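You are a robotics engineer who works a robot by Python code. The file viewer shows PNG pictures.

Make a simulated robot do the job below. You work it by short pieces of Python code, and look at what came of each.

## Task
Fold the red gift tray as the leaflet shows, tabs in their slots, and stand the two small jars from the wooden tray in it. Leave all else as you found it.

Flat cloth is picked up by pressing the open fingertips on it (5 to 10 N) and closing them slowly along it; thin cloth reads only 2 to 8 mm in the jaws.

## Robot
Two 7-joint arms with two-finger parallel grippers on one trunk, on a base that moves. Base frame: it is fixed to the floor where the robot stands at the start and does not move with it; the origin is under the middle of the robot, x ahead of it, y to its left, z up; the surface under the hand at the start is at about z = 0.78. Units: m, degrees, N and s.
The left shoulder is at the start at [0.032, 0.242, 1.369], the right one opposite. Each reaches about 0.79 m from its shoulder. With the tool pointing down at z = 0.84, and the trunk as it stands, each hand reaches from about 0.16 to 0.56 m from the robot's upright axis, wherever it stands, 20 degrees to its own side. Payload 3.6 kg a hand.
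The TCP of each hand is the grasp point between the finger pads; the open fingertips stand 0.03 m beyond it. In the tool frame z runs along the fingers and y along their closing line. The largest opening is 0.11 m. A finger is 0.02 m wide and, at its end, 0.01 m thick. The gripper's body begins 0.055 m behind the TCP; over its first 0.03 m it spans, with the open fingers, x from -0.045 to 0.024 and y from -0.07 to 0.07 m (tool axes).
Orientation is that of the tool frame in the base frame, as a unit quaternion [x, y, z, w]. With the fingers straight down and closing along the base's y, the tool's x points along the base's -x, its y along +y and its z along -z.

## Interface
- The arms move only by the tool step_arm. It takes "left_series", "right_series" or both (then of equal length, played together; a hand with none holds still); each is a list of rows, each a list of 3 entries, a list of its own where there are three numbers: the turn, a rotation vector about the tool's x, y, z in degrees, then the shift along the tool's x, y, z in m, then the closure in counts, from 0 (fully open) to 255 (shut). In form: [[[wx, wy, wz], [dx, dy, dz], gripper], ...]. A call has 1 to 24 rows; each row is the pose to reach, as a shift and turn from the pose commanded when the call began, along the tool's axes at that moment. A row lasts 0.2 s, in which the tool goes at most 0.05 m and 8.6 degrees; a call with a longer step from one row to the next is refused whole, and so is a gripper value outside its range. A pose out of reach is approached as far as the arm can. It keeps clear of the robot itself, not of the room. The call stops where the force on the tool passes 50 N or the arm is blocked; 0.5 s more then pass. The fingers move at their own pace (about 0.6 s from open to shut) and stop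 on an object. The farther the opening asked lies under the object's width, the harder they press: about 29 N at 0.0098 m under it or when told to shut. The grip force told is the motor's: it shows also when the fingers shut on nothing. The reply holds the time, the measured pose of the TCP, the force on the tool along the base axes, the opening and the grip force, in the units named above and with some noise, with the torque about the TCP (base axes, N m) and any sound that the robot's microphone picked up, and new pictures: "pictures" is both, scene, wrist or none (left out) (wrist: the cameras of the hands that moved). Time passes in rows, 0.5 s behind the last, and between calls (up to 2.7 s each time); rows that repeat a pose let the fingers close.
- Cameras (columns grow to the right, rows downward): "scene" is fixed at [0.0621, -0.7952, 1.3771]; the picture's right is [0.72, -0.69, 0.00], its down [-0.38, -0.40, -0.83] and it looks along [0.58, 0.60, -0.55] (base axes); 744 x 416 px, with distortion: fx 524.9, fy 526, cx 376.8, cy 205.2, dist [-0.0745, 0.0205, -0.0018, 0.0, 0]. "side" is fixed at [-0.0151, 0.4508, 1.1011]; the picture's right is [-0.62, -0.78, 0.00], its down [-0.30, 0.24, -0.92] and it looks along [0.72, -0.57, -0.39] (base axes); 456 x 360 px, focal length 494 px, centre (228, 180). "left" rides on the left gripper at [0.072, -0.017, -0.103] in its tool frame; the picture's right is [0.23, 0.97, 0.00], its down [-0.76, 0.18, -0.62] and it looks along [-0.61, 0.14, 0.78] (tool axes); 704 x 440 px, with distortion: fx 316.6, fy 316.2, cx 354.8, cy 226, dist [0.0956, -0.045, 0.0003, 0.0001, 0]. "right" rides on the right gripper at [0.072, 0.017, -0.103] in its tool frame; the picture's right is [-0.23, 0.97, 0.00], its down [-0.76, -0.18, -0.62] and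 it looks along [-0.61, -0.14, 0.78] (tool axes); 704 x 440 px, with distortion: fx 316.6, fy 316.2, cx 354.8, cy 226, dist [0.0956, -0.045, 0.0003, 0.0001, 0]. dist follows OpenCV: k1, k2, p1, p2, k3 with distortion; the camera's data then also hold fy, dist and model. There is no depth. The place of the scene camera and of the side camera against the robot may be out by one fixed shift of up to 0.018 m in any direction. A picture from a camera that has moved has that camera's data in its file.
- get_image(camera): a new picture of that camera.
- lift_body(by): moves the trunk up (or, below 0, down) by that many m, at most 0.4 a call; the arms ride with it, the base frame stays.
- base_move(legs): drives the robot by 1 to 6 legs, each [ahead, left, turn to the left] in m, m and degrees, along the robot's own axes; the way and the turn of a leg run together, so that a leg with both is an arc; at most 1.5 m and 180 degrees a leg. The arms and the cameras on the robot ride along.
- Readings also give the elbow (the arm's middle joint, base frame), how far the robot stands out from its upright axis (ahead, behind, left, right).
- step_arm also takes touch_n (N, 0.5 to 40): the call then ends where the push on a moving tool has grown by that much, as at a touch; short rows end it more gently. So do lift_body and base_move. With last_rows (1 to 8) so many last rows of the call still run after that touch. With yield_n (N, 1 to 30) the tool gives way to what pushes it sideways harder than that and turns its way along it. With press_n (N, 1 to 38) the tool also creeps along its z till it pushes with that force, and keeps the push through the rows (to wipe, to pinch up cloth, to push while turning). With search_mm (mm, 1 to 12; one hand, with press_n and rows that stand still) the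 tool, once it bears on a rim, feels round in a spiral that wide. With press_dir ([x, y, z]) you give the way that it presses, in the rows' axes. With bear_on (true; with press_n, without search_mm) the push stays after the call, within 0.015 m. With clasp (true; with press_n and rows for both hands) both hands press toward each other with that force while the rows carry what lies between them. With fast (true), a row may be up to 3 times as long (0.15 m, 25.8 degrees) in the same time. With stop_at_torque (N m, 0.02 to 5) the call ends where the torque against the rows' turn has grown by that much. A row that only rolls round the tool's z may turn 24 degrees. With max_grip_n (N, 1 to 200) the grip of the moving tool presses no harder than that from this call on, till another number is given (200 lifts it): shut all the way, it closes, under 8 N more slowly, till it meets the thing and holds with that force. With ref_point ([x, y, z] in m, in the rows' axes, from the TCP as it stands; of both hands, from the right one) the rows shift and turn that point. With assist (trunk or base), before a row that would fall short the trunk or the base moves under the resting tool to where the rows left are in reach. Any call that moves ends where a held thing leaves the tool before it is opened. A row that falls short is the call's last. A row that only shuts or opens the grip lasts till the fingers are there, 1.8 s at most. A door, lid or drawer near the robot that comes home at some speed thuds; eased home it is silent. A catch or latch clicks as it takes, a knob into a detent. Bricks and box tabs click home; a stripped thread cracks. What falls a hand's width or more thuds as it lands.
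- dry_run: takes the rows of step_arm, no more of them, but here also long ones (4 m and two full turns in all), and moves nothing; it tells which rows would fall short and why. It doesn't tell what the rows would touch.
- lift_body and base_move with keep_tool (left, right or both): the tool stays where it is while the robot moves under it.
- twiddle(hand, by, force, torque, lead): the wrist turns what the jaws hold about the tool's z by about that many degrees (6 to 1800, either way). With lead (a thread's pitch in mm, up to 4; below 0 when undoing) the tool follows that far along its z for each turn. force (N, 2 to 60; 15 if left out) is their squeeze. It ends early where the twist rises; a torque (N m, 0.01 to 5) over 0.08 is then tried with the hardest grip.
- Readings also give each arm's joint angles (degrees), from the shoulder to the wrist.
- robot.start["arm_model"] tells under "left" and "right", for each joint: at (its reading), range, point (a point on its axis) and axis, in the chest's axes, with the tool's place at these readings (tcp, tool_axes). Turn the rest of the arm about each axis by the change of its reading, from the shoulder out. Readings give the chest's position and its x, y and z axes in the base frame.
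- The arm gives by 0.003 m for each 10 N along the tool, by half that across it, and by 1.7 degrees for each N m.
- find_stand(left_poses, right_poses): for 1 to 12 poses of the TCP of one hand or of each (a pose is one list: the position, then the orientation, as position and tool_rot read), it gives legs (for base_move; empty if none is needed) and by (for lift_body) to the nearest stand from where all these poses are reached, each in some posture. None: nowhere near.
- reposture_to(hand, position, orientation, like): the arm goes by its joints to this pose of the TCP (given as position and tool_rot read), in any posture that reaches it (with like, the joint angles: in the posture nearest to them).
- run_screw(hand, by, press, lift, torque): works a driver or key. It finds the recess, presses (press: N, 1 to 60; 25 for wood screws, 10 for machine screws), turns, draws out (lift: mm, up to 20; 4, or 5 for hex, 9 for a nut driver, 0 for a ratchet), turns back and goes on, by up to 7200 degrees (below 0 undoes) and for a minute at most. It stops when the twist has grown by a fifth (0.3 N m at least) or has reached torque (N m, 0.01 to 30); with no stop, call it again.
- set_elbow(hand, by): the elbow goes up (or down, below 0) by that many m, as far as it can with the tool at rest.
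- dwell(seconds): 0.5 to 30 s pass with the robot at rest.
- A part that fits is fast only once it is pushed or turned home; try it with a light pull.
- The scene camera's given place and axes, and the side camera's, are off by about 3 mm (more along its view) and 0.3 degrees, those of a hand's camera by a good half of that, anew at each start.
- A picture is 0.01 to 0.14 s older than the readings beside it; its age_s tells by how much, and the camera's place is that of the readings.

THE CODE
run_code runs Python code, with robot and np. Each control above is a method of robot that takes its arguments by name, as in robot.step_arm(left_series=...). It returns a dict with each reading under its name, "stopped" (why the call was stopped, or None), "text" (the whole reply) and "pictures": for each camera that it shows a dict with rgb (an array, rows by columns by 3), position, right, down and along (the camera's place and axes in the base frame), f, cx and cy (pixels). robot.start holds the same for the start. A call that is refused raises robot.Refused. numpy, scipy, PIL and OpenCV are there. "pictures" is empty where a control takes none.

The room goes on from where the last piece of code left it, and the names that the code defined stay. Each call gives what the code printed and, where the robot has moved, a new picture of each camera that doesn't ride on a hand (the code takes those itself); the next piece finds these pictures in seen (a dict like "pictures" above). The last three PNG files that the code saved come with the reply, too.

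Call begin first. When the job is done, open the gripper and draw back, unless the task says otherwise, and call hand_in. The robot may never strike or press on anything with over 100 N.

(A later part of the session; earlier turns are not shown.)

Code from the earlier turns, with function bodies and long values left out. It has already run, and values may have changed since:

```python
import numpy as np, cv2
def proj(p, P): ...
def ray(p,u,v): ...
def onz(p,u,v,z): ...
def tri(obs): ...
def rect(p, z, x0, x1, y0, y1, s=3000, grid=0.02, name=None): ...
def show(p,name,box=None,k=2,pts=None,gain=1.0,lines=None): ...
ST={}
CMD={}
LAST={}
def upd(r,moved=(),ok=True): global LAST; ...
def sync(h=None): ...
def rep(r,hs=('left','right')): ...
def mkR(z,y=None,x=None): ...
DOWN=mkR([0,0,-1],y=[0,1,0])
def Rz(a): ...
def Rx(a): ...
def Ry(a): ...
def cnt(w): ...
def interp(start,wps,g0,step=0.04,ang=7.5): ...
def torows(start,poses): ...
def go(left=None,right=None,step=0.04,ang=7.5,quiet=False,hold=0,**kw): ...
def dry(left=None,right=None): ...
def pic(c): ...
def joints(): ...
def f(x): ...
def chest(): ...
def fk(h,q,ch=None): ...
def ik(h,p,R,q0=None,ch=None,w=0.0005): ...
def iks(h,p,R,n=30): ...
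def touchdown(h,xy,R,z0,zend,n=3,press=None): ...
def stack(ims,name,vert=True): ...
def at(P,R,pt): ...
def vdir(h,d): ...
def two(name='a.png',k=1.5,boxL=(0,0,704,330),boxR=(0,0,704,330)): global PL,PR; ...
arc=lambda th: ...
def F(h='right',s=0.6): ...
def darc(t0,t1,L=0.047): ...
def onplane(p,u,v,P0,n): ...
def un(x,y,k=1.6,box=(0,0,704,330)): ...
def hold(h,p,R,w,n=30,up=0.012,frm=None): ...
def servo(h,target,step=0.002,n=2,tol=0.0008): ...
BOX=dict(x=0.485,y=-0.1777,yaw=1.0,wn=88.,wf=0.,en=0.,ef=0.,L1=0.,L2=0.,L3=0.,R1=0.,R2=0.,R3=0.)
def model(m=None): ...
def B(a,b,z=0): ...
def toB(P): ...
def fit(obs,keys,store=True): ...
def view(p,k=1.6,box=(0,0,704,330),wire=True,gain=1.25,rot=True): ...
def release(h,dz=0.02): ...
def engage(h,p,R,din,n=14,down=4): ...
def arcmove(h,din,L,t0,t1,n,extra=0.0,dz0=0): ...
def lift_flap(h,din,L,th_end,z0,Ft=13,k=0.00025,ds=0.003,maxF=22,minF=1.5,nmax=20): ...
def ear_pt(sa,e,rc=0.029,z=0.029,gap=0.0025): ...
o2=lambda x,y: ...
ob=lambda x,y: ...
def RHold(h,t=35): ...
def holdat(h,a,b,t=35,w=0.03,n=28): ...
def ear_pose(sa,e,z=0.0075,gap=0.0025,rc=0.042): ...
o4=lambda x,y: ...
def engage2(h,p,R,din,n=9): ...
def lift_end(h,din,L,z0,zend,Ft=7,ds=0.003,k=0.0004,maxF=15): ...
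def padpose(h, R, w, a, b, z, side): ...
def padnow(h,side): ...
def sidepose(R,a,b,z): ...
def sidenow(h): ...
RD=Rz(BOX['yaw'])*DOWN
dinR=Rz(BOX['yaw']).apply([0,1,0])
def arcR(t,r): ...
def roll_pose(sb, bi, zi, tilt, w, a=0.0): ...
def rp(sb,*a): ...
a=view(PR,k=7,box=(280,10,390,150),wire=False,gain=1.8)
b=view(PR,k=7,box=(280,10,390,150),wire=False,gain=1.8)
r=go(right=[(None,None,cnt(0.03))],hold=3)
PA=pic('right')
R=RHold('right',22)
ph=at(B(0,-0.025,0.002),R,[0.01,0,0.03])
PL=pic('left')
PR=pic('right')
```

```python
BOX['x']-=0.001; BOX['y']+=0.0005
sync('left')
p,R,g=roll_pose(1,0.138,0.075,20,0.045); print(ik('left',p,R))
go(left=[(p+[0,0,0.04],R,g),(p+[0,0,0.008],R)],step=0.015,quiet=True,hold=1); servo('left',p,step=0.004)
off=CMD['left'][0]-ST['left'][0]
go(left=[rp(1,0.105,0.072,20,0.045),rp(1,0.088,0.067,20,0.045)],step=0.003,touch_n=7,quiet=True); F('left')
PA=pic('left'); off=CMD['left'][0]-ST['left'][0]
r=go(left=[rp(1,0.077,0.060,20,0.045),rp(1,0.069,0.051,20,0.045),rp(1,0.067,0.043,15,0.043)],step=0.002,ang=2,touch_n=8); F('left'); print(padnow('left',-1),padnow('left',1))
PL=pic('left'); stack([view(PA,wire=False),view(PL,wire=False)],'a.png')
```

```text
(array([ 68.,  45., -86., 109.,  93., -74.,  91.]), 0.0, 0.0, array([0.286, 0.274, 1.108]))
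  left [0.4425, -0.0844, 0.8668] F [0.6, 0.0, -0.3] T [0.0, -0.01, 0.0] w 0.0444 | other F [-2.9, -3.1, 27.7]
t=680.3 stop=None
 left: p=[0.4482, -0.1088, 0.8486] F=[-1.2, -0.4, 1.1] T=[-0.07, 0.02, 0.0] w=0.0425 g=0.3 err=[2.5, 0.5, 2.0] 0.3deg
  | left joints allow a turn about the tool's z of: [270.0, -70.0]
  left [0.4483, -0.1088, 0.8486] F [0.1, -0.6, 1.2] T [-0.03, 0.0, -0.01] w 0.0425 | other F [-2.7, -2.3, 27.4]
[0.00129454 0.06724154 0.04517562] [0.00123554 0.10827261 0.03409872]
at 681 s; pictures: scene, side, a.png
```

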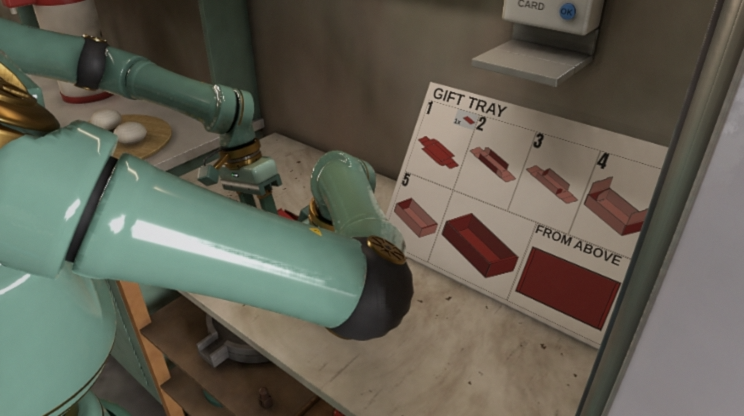

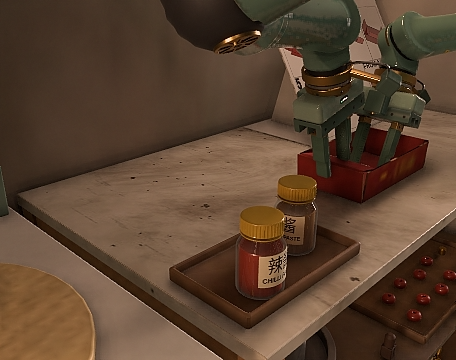

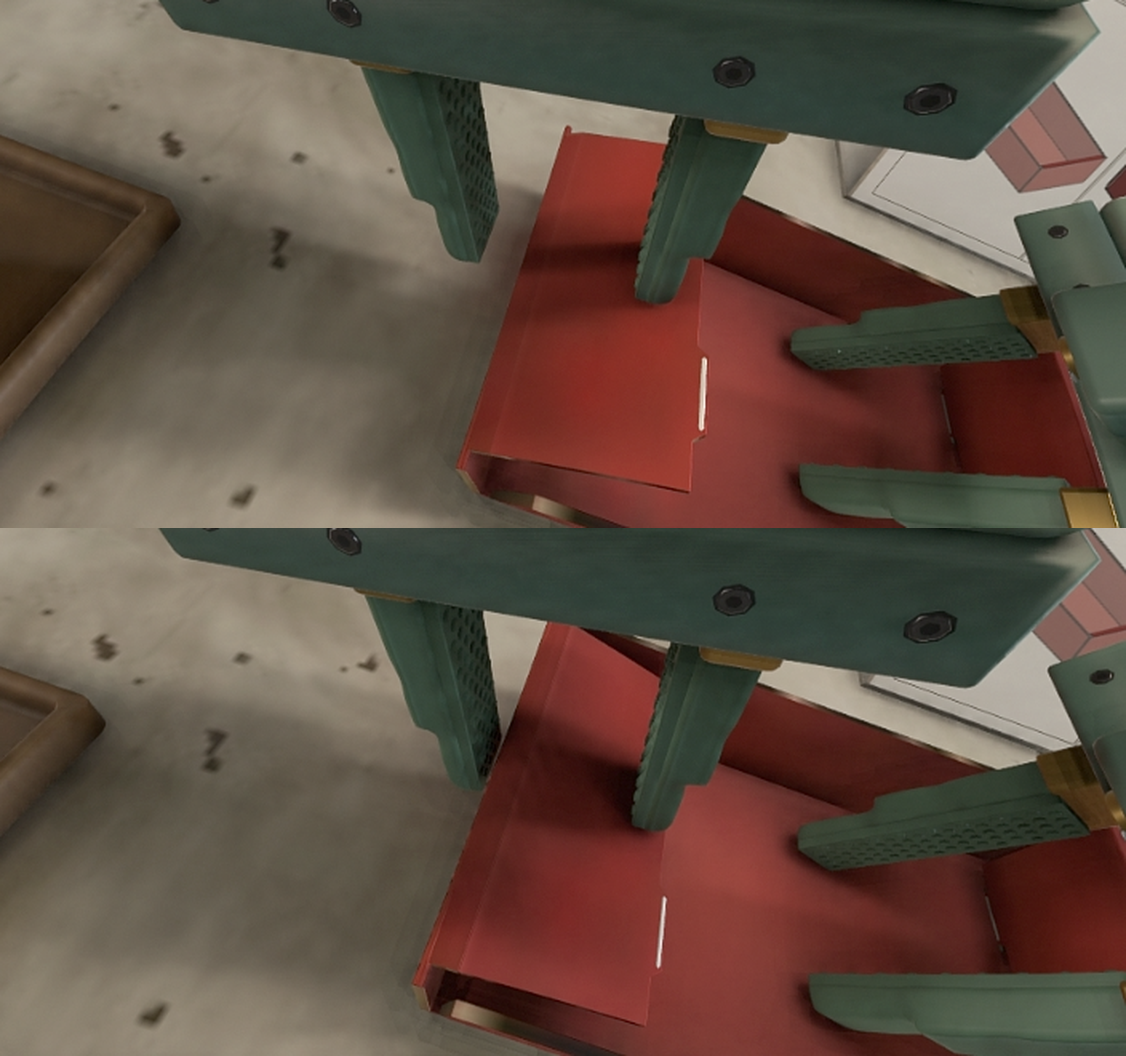

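```python
off=CMD['left'][0]-ST['left'][0]
for st in [(0.068,0.036,10,0.040),(0.072,0.028,6,0.035),(0.078,0.021,3,0.029),(0.084,0.017,1,0.023)]:
    r=go(left=[rp(1,*st)],step=0.002,ang=2,touch_n=10,quiet=True); r2=F('left'); print(np.round(padnow('left',-1),4),np.round(padnow('left',1),4),r2['left_grasp_force'])
    if r['stopped']: break
def squeeze(h,sb,ws):
    side=-sb; din=Rz(BOX['yaw']).apply([0,-sb,0])
    for w in ws:
        f_=np.array(LAST[h+'_force']); wn=LAST[h+'_grip_width']
        bo=sb*padnow(h,-side)[1]
        dz=np.clip((f_[2]+2)*0.0004,-0.001,0.002)
        db=np.clip((f_@din)*0.0003,-0.001,0.001)-min(0.002,max(0,wn-0.009)/4)*0.7
        r=go(**{h:[(CMD[h][0]+din*db+[0,0,dz],None,cnt(w))]},step=0.002,hold=3); print('   pads',np.round(padnow(h,side),4),np.round(padnow(h,-side),4))
        if r['stopped'] or r[h+'_grip_width']<0.0096: break
squeeze('left',1,[0.018,0.014,0.011,0.008,0.006,0.004,0.003,0.002])
PL=pic('left'); view(PL,k=2,wire=False,gain=1.6).save('a.png')
```

```text
left [0.4482, -0.1115, 0.8407] F [0.6, 0.3, 1.6] T [-0.08, -0.02, 0.03] w 0.04 | other F [-2.6, -1.9, 27.5]
[0.0007 0.0679 0.0347] [0.0007 0.1073 0.0276] 0.1
  left [0.4466, -0.1134, 0.8344] F [0.2, -2.4, 1.8] T [-0.07, -0.01, -0.01] w 0.0352 | other F [-2.3, -2.5, 27.1]
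[-0.0011  0.0705  0.0265] [-0.001   0.1055  0.0227] 0.8
  left [0.4475, -0.1115, 0.8282] F [1.1, -1.1, 1.4] T [-0.04, 0.02, 0.03] w 0.0289 | other F [-3.4, -1.5, 27.9]
[-0.0001  0.077   0.019 ] [1.000e-04 1.059e-01 1.750e-02] 0.7
  left [0.4468, -0.1098, 0.8261] F [1.3, -1.7, 4.0] T [-0.15, -0.03, -0.01] w 0.0233 | other F [-2.9, -1.6, 27.4]
[-0.0006  0.0825  0.0163] [-0.0005  0.1058  0.0159] 0.9
t=688.5 stop=None
 left: p=[0.4468, -0.1096, 0.8266] F=[0.2, -4.0, -0.7] T=[-0.18, 0.08, 0.0] w=0.0215 g=9.5 err=[2.4, -1.5, -0.2] 0.8deg
  | left joints allow a turn about the tool's z of: [280.0, -60.0]
   pads [-0.0006  0.0833  0.0169] [-0.0005  0.1048  0.0163]
t=689.7 stop=None
 left: p=[0.4468, -0.1092, 0.8279] F=[-1.0, -2.3, 0.4] T=[-0.4, 0.06, 0.0] w=0.0192 g=16.1 err=[2.4, -1.5, 0.6] 0.9deg
  | left joints allow a turn about the tool's z of: [280.0, -60.0]
   pads [-0.0005  0.0848  0.0182] [-0.0004  0.104   0.0176]
t=690.6 stop=None
 left: p=[0.4461, -0.1077, 0.83] F=[-1.7, -2.3, -1.7] T=[-0.46, 0.03, 0.01] w=0.0173 g=17.9 err=[1.8, -0.7, 1.7] 1.0deg
  | left joints allow a turn about the tool's z of: [280.0, -60.0]
   pads [-0.001   0.0873  0.0203] [-0.001   0.1046  0.0197]
t=691.6 stop=None
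 left: p=[0.446, -0.1068, 0.8289] F=[-0.2, 2.4, 0.2] T=[-0.22, 0.05, -0.01] w=0.0133 g=13.7 err=[1.8, -0.6, 0.5] 0.6deg
  | left joints allow a turn about the tool's z of: [280.0, -60.0]
   pads [-0.001   0.0904  0.0191] [-0.0009  0.1037  0.0187]
t=692.5 stop=None
 left: p=[0.4458, -0.1039, 0.8302] F=[-0.1, 0.8, -0.9] T=[-0.04, 0.0, 0.01] w=0.0099 g=9.6 err=[1.8, 0.9, 0.9] 0.6deg
  | left joints allow a turn about the tool's z of: [280.0, -60.0]
   pads [-0.0007  0.0951  0.0203] [-0.0007  0.105   0.0201]
t=693.7 stop=None
 left: p=[0.4458, -0.1037, 0.8302] F=[0.5, -1.5, -1.4] T=[0.06, -0.19, 0.02] w=0.0091 g=15.2 err=[1.9, 0.7, 0.5] 0.3deg
  | left joints allow a turn about the tool's z of: [280.0, -60.0]
   pads [-0.0008  0.0959  0.0203] [-0.0008  0.105   0.0201]
at 694 s; pictures: scene, side, a.png
```

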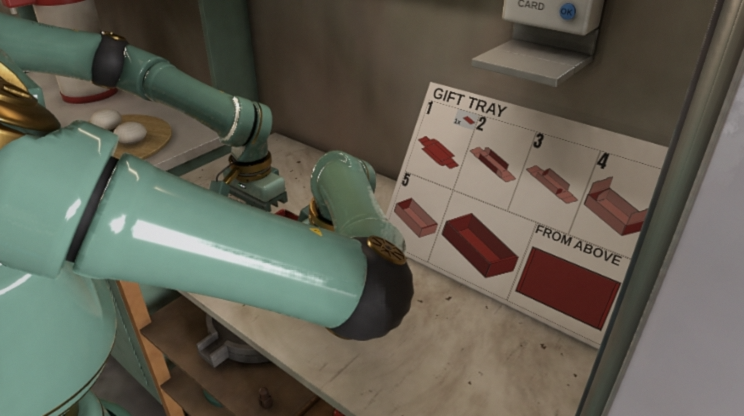

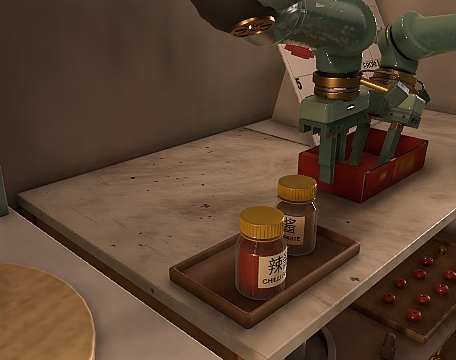

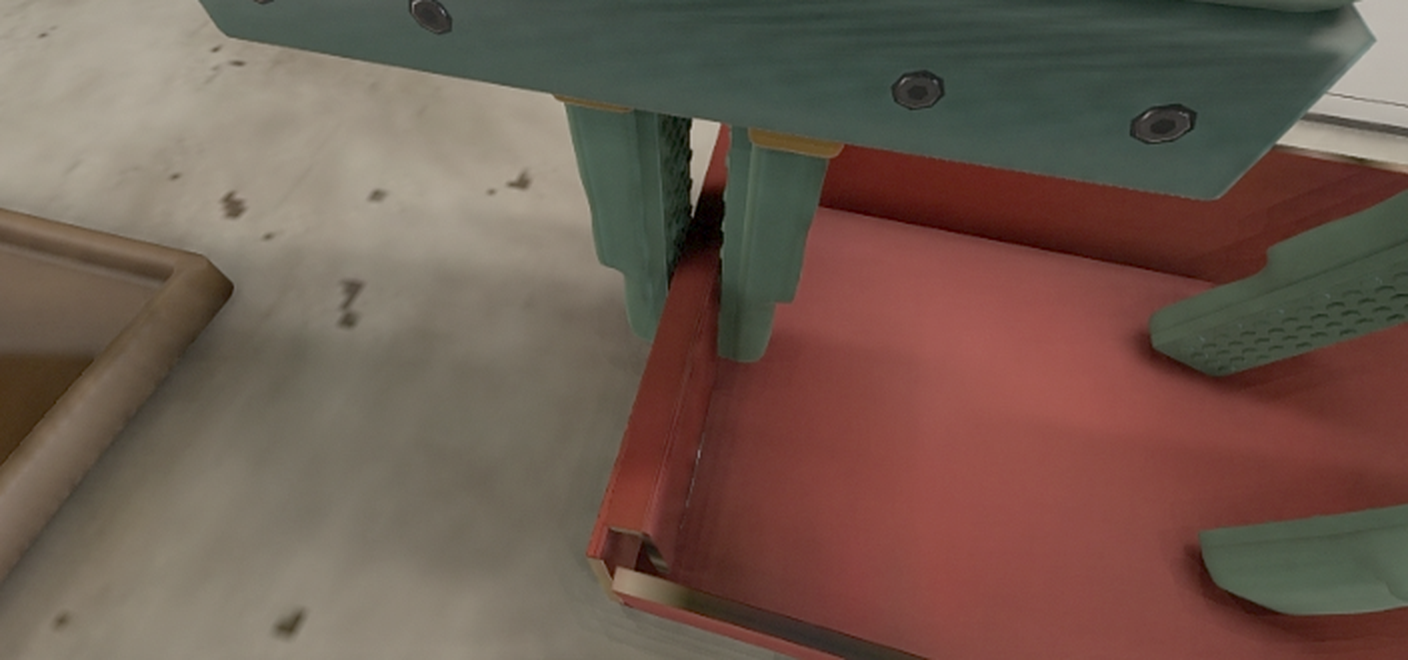

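```python
a=view(PL,k=7,box=(315,10,425,150),wire=False,gain=1.8)
r=go(left=[(CMD['left'][0]+[0,0,0.0],None,cnt(0.001))],step=0.001,hold=4)
PL=pic('left'); b=view(PL,k=7,box=(315,10,425,150),wire=False,gain=1.8); stack([a,b],'a.png',vert=False)
r=go(left=[(CMD['left'][0]+[0,0,-0.001],None,cnt(0.008))],step=0.001,hold=3)
r=go(left=[(CMD['left'][0]+[0,0,-0.004],None)],step=0.001,hold=2)
r=go(left=[(CMD['left'][0]+[0,0,0.002],None,cnt(0.014))],step=0.001,hold=2)
r=go(left=[(None,None,cnt(0.03))],hold=3)
PL=pic('left'); view(PL,k=2,wire=False,gain=1.6).save('b.png')
```

```text
t=695.1 stop=None
 left: p=[0.4458, -0.1037, 0.8301] F=[0.6, -2.7, -1.3] T=[0.29, -0.09, 0.07] w=0.0085 g=28.2 err=[1.9, 0.7, 0.4] 0.5deg
  | left joints allow a turn about the tool's z of: [280.0, -60.0]
t=696.0 stop=None
 left: p=[0.4458, -0.1037, 0.8301] F=[1.3, 0.5, 1.4] T=[0.31, -0.05, 0.03] w=0.0085 g=28.4 err=[1.9, 0.7, 1.4] 0.5deg
  | left joints allow a turn about the tool's z of: [280.0, -60.0]
t=697.3 stop=None
 left: p=[0.4458, -0.1037, 0.8301] F=[2.2, 2.0, 14.1] T=[0.34, 0.17, 0.0] w=0.0085 g=28.8 err=[1.9, 0.7, 5.4] 0.5deg
  | left joints allow a turn about the tool's z of: [280.0, -60.0]
t=698.2 stop=None
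 left: p=[0.4454, -0.1028, 0.8245] F=[-0.1, 0.1, 0.1] T=[0.0, 0.01, 0.0] w=0.0137 g=0.0 err=[1.5, 1.6, -2.2] 0.3deg
  | left joints allow a turn about the tool's z of: [280.0, -60.0]
t=699.4 stop=None
 left: p=[0.4451, -0.1026, 0.8246] F=[0.3, -0.2, 0.7] T=[-0.03, 0.03, -0.02] w=0.0306 g=0.1 err=[1.2, 1.8, -2.1] 0.2deg
  | left joints allow a turn about the tool's z of: [280.0, -60.0]
at 699 s; pictures: scene, side, a.png, b.png
```

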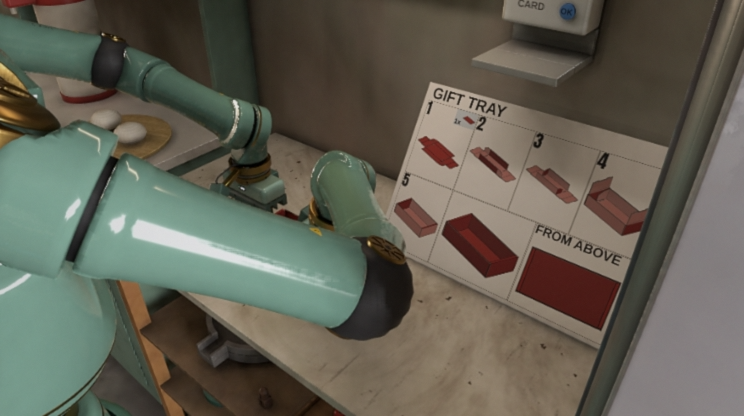

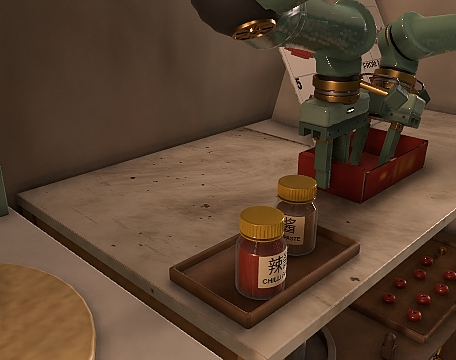

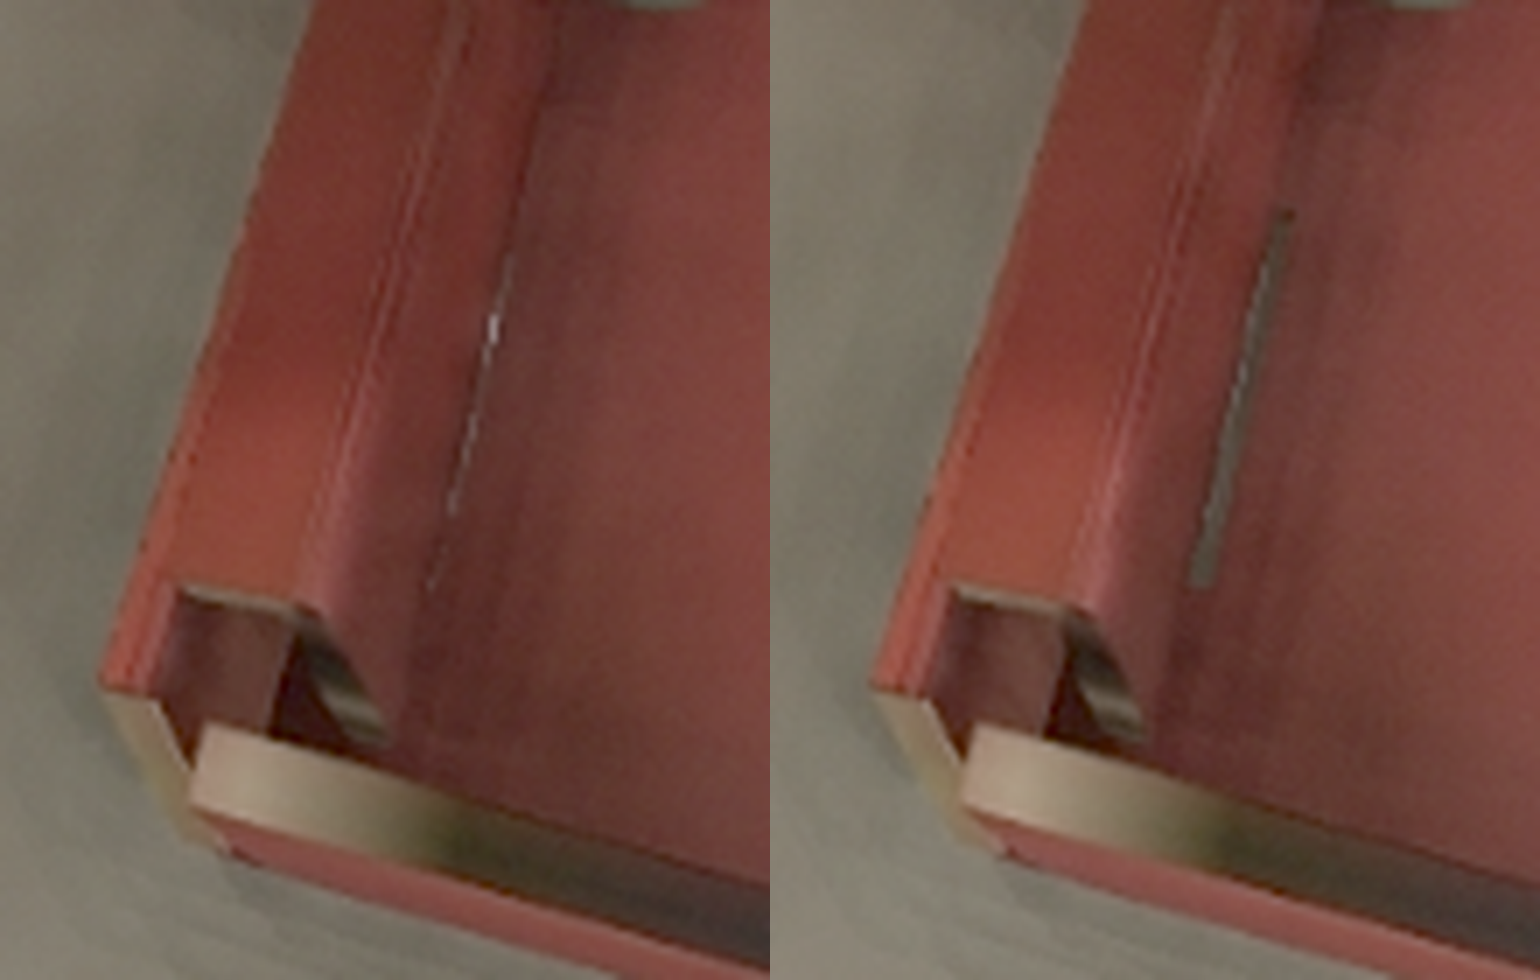

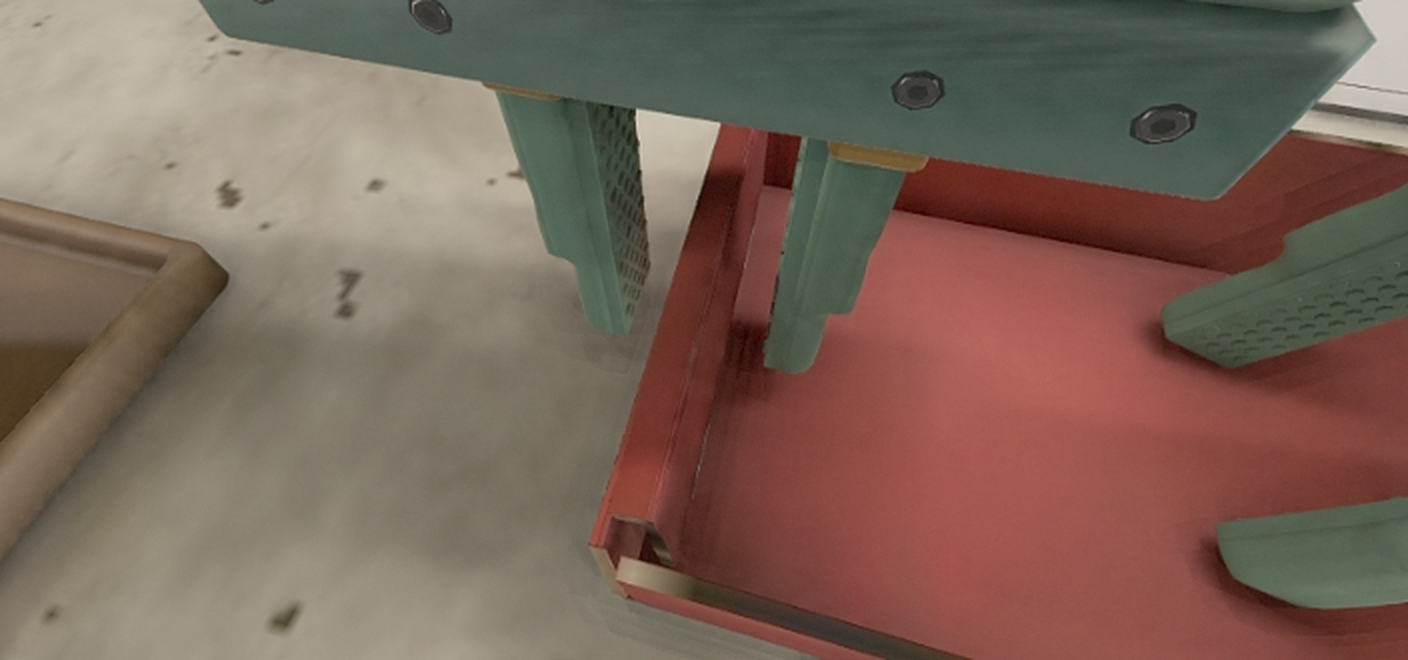

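```python
sync('left')
go(left=[(CMD['left'][0]+[0,0,0.05],None),(B(0,0.0935,0.095),RD,cnt(0.001))],step=0.015,quiet=True,hold=3); sync('left')
servo('left',B(0,0.0925,0.092),step=0.004)
r=go(left=[(CMD['left'][0]+[0,0,-0.02],None)],step=0.001,touch_n=2)
F('left'); PA=pic('left')
for n in (6,14):
    r=go(left=[(None,None)],hold=6,press_n=n); print(toB(ST['left'][0]))
PL=pic('left')
release('left',0.01)
stack([view(PA,k=5,box=(280,0,440,180),wire=False,gain=1.8),view(PL,k=5,box=(280,0,440,180),wire=False,gain=1.8)],'a.png',vert=False)
```

```text
t=705.3 stop=stopped in row 12 (left hand): the force on the tool changed by as much as was asked; the commanded pose now lies on the row's line, as far along as the tool got
 left: p=[0.4479, -0.1133, 0.863] F=[0.2, 0.2, 1.5] T=[-0.01, 0.0, -0.03] w=0.0001 g=23.1 err=[0.1, 1.7, 10.2] 0.0deg
  | left joints allow a turn about the tool's z of: [280.0, -60.0]
  | stopped in row 12 (left hand): the force on the tool changed by as much as was asked; the commanded pose now lies on the row's line, as far along as the tool got
  left [0.4478, -0.1135, 0.863] F [0.1, 1.1, 0.2] T [0.01, 0.01, 0.01] w 0.0001 | other F [-2.2, -0.7, 27.1]
t=707.5 stop=None
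 left: p=[0.448, -0.1138, 0.8605] F=[1.5, -0.2, 6.1] T=[0.04, 0.01, -0.01] w=0.0001 g=22.8 err=[0.1, -0.5, -2.5] 0.1deg
  | left joints allow a turn about the tool's z of: [280.0, -60.0]
[0.00016336 0.090658   0.0805    ]
t=709.1 stop=None
 left: p=[0.448, -0.1136, 0.8615] F=[1.4, 0.6, 13.6] T=[0.11, 0.11, -0.03] w=0.0001 g=23.0 err=[0.0, 0.2, 1.0] 0.2deg
  | left joints allow a turn about the tool's z of: [280.0, -60.0]
[0.00018952 0.09085628 0.0815    ]
at 711 s; pictures: scene, side, a.png
```

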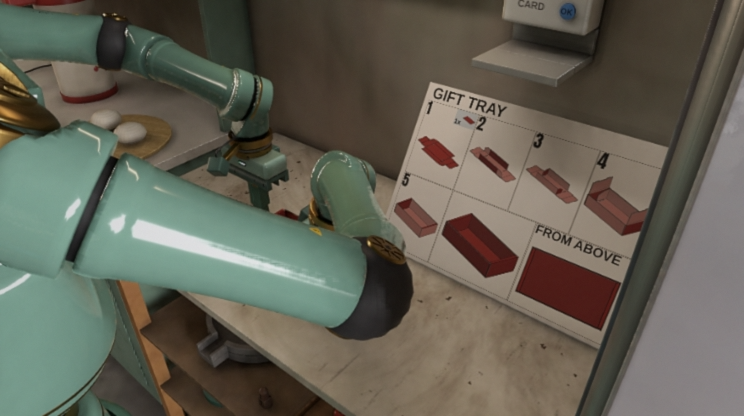

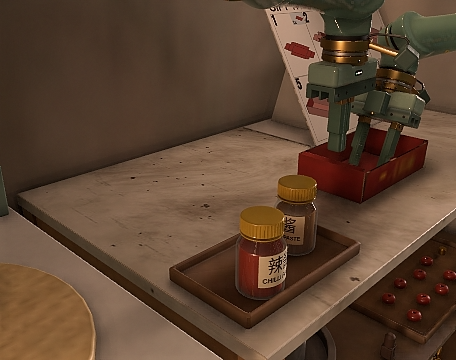

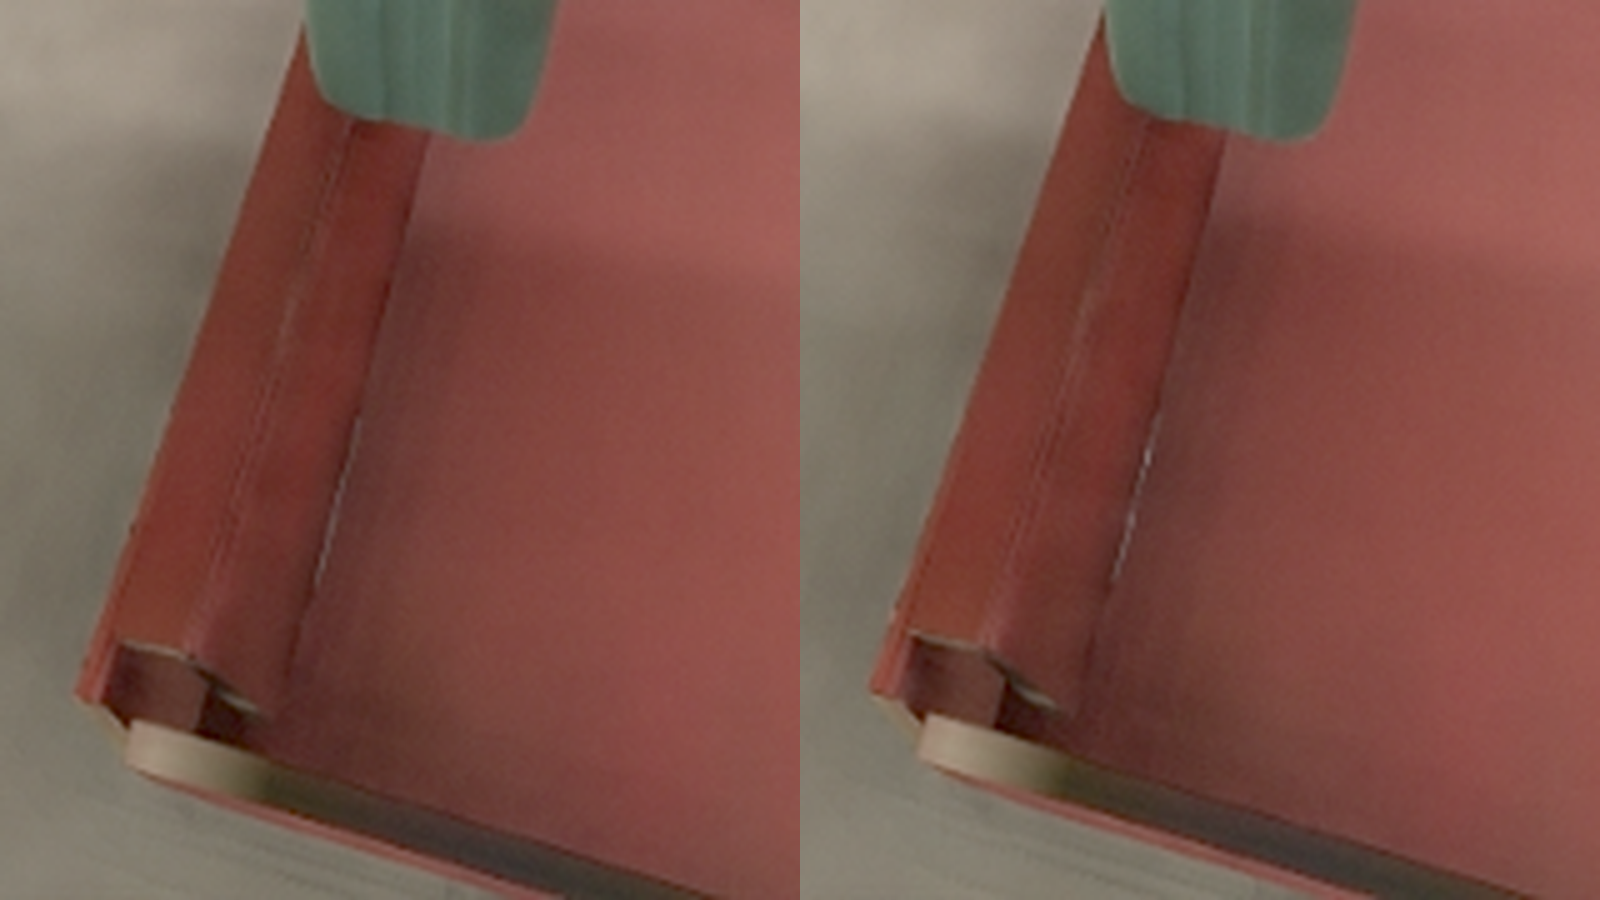

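```python
BOX.update(L1=89,L2=88,L3=88)
go(left=[(B(0,0.10,0.14),RD),(B(0.0,0.26,0.20),RD,0)],step=0.03,quiet=True,hold=1)
release('right',0.015)
go(right=[(CMD['right'][0]+[0,0,0.06],None,cnt(0.04))],step=0.02,quiet=True); sync()
def campose(h,R,P): return np.array(P)-R.apply([0.072,0.017 if h=='right' else -0.017,-0.103])
R=RHold('right',35); p=campose('right',R,B(0,-0.03,0.145)); print(p,ik('right',p,R))
go(right=[(p,R,0)],step=0.02,quiet=True,hold=2)
PR=pic('right'); view(PR,k=2,wire=False,gain=1.7).save('a.png')
uv=proj(PR,B(0,0.095,0.01))[0]; u,v=int(uv[0]),int(uv[1]); print(u,v)
view(PR,k=5.5,box=(u-125,max(0,v-50),u+125,v+75),wire=False,gain=2).save('b.png')
```

```text
[ 0.46503218 -0.11417537  0.88192484] (array([ 62.,  16., -75.,  85.,  98., -73., -18.]), 0.0, 0.0, array([ 0.331, -0.47 ,  1.05 ]))
363 36
at 717 s; pictures: scene, side, a.png, b.png
```

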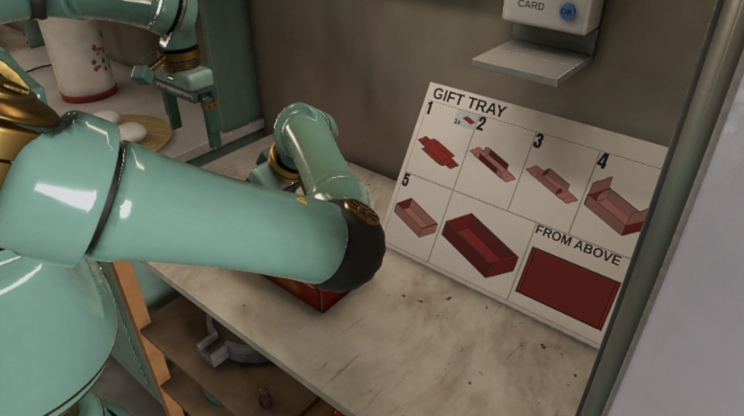

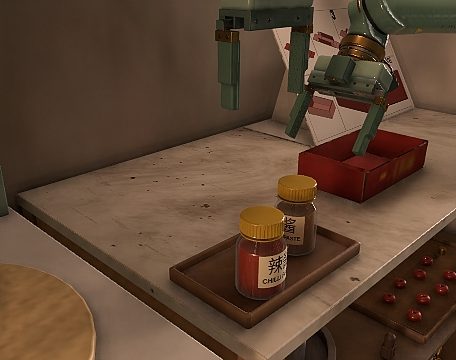

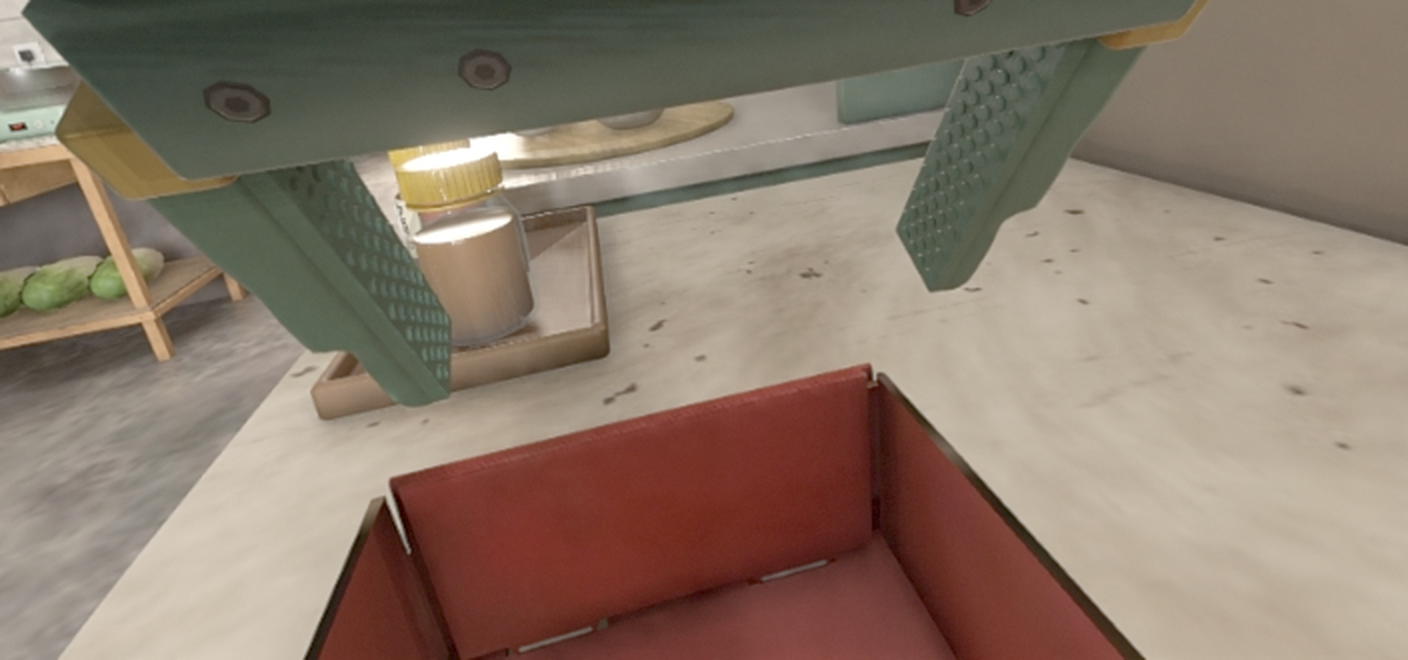

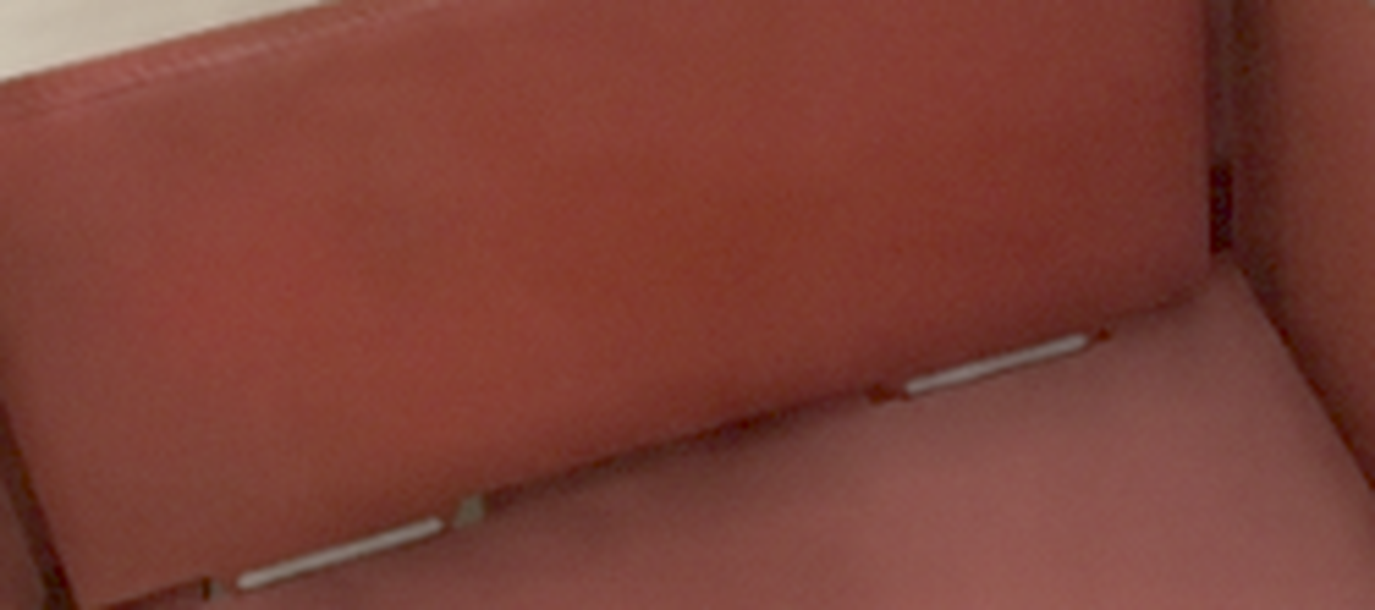

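```python
SND=[]
def note_sounds(r,tag=''):
    known=('left_','right_','time_s','trunk travel','robot x','stands out','chest','left joints','right joints')
    for ln in r['text'].split('\n'):
        if not ln.startswith(known): print('  !!',tag,ln)
def pic(c):
    r=robot.get_image(camera=c)
    if any(w in r['text'].lower() for w in ('click','sound','heard')): print('PIC TEXT',r['text'])
    return r['pictures'][c]
def avgpic(c,n=4):
    ps=[pic(c) for i in range(n)]; p=dict(ps[0]); p['rgb']=np.mean([q['rgb'] for q in ps],0).astype(np.uint8); return p
R=RHold('right',52); p=campose('right',R,B(0,-0.10,0.105)); print(p,ik('right',p,R), toB(p+R.apply([0.01,0,0.03])))
go(right=[(CMD['right'][0]+[0,0,0.02],None),(p+[0,0,0.02],R),(p,R)],step=0.02,quiet=True,hold=2); joints()
def tabview(P,sb,k=7,hw=100,up=28,dn=42):
    uv=proj(P,B(0,sb*0.095,0.003))[0]; u,v=int(uv[0]),int(uv[1])
    return view(P,k=k,box=(u-hw,max(0,v-up),u+hw,v+dn),wire=False,gain=2)
V0=avgpic('right'); tabview(V0,1).save('a.png'); view(V0,wire=False).save('b.png')
```

```text
[ 0.47321831 -0.1762021   0.87832364] (array([ 50.,  26., -61.,  85., 112., -69., -43.]), 0.0, 0.0, array([ 0.284, -0.524,  1.016])) [0.017      0.04297644 0.07197369]
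L [89.5, 52.6, -90.6, 119.1, 115.8, -105.0, 107.2] [0.2865, 0.3027, 1.1907] 
R [50.6, 26.7, -62.6, 85.4, 112.7, -67.7, -43.9] [0.285, -0.5265, 1.0202] 
base [0.0178, -0.1659, -0.1] chest [0.0556, -0.1675, 1.2215] [0.54, 0.284, 0.534, 0.436]
at 719 s; pictures: scene, side, a.png, b.png
```

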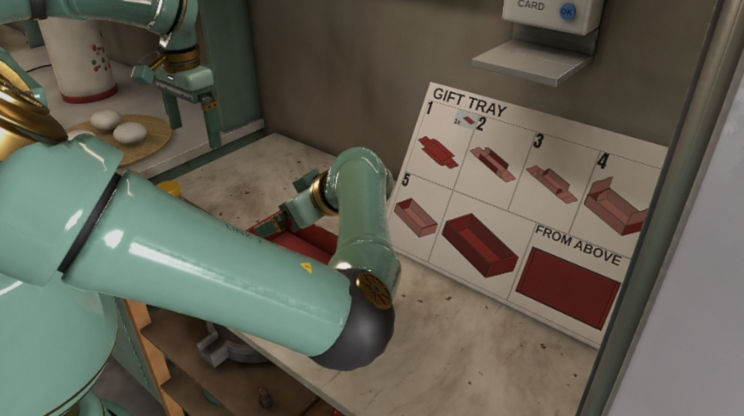

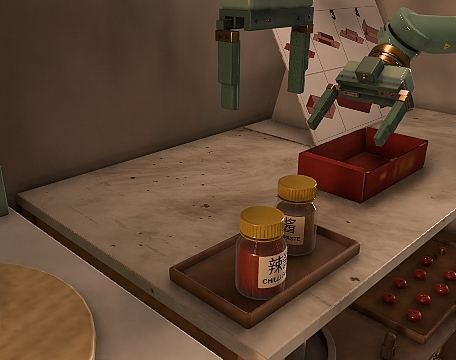

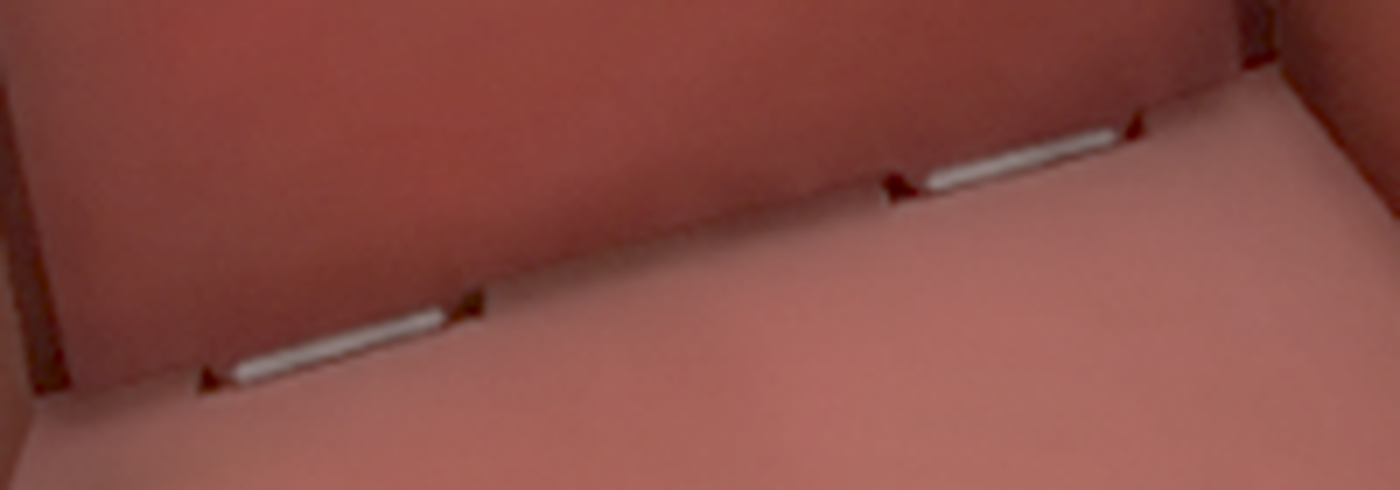

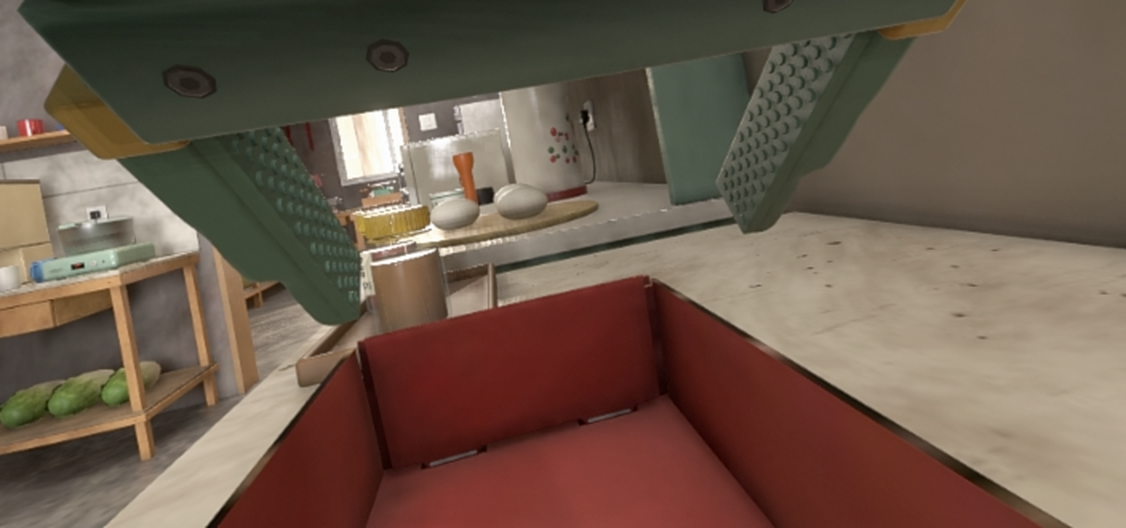

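```python
sync('left')
RP=Rz(-90+BOX['yaw'])*DOWN
pp=B(0,0.0895,0.092)
r=dry(left=[(pp+[0,0.02,0.05],RP),(pp,RP),(pp+[0,0,-0.012],RP)])
go(left=[(pp+[0,0.03,0.06],RP,cnt(0.03)),(pp+[0,0,0.01],RP)],step=0.02,quiet=True,hold=2); sync('left')
servo('left',pp,step=0.004)
r=go(left=[(CMD['left'][0]+[0,0,-0.02],None)],step=0.001,touch_n=2,quiet=True)
ims=[tabview(avgpic('right',3),1,k=6,up=18,dn=24)]
for n in (8,16,24):
    r=go(left=[(None,None)],hold=6,press_n=n); print(toB(ST['left'][0]))
    ims.append(tabview(avgpic('right',3),1,k=6,up=18,dn=24))
release('left',0.005); note_sounds(LAST)
ims.append(tabview(avgpic('right',3),1,k=6,up=18,dn=24))
stack(ims,'a.png')
```

```text
every row is in reach
t=727.1 stop=stopped in row 10 (left hand): the force on the tool changed by as much as was asked; the commanded pose now lies on the row's line, as far along as the tool got
 left: p=[0.4494, -0.1133, 0.8638] F=[-1.0, -0.3, 0.6] T=[0.03, -0.05, -0.02] w=0.0302 g=0.0 err=[0.9, 0.0, 13.3] 0.0deg
  | left joints allow a turn about the tool's z of: [190.0, -150.0]
  | stopped in row 10 (left hand): the force on the tool changed by as much as was asked; the commanded pose now lies on the row's line, as far along as the tool got
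t=728.6 stop=None
 left: p=[0.4495, -0.1134, 0.8634] F=[-2.4, 0.9, 6.8] T=[0.05, -0.02, -0.02] w=0.0299 g=0.1 err=[0.1, -0.1, -0.4] 0.1deg
  | left joints allow a turn about the tool's z of: [190.0, -150.0]
[0.0017028 0.0908583 0.0834   ]
t=730.3 stop=None
 left: p=[0.4491, -0.1142, 0.8626] F=[-2.4, 0.3, 17.4] T=[0.2, -0.04, 0.03] w=0.0299 g=0.2 err=[-0.4, -0.8, -0.8] 0.4deg
  | left joints allow a turn about the tool's z of: [190.0, -150.0]
[0.00120156 0.09011751 0.0826    ]
t=731.9 stop=None
 left: p=[0.4491, -0.1143, 0.8625] F=[-2.4, 1.4, 25.0] T=[0.23, -0.03, -0.03] w=0.0299 g=0.0 err=[0.0, -0.1, -0.1] 0.0deg
  | left joints allow a turn about the tool's z of: [190.0, -150.0]
[0.00118848 0.09001837 0.0825    ]
at 734 s; pictures: scene, side, a.png
```

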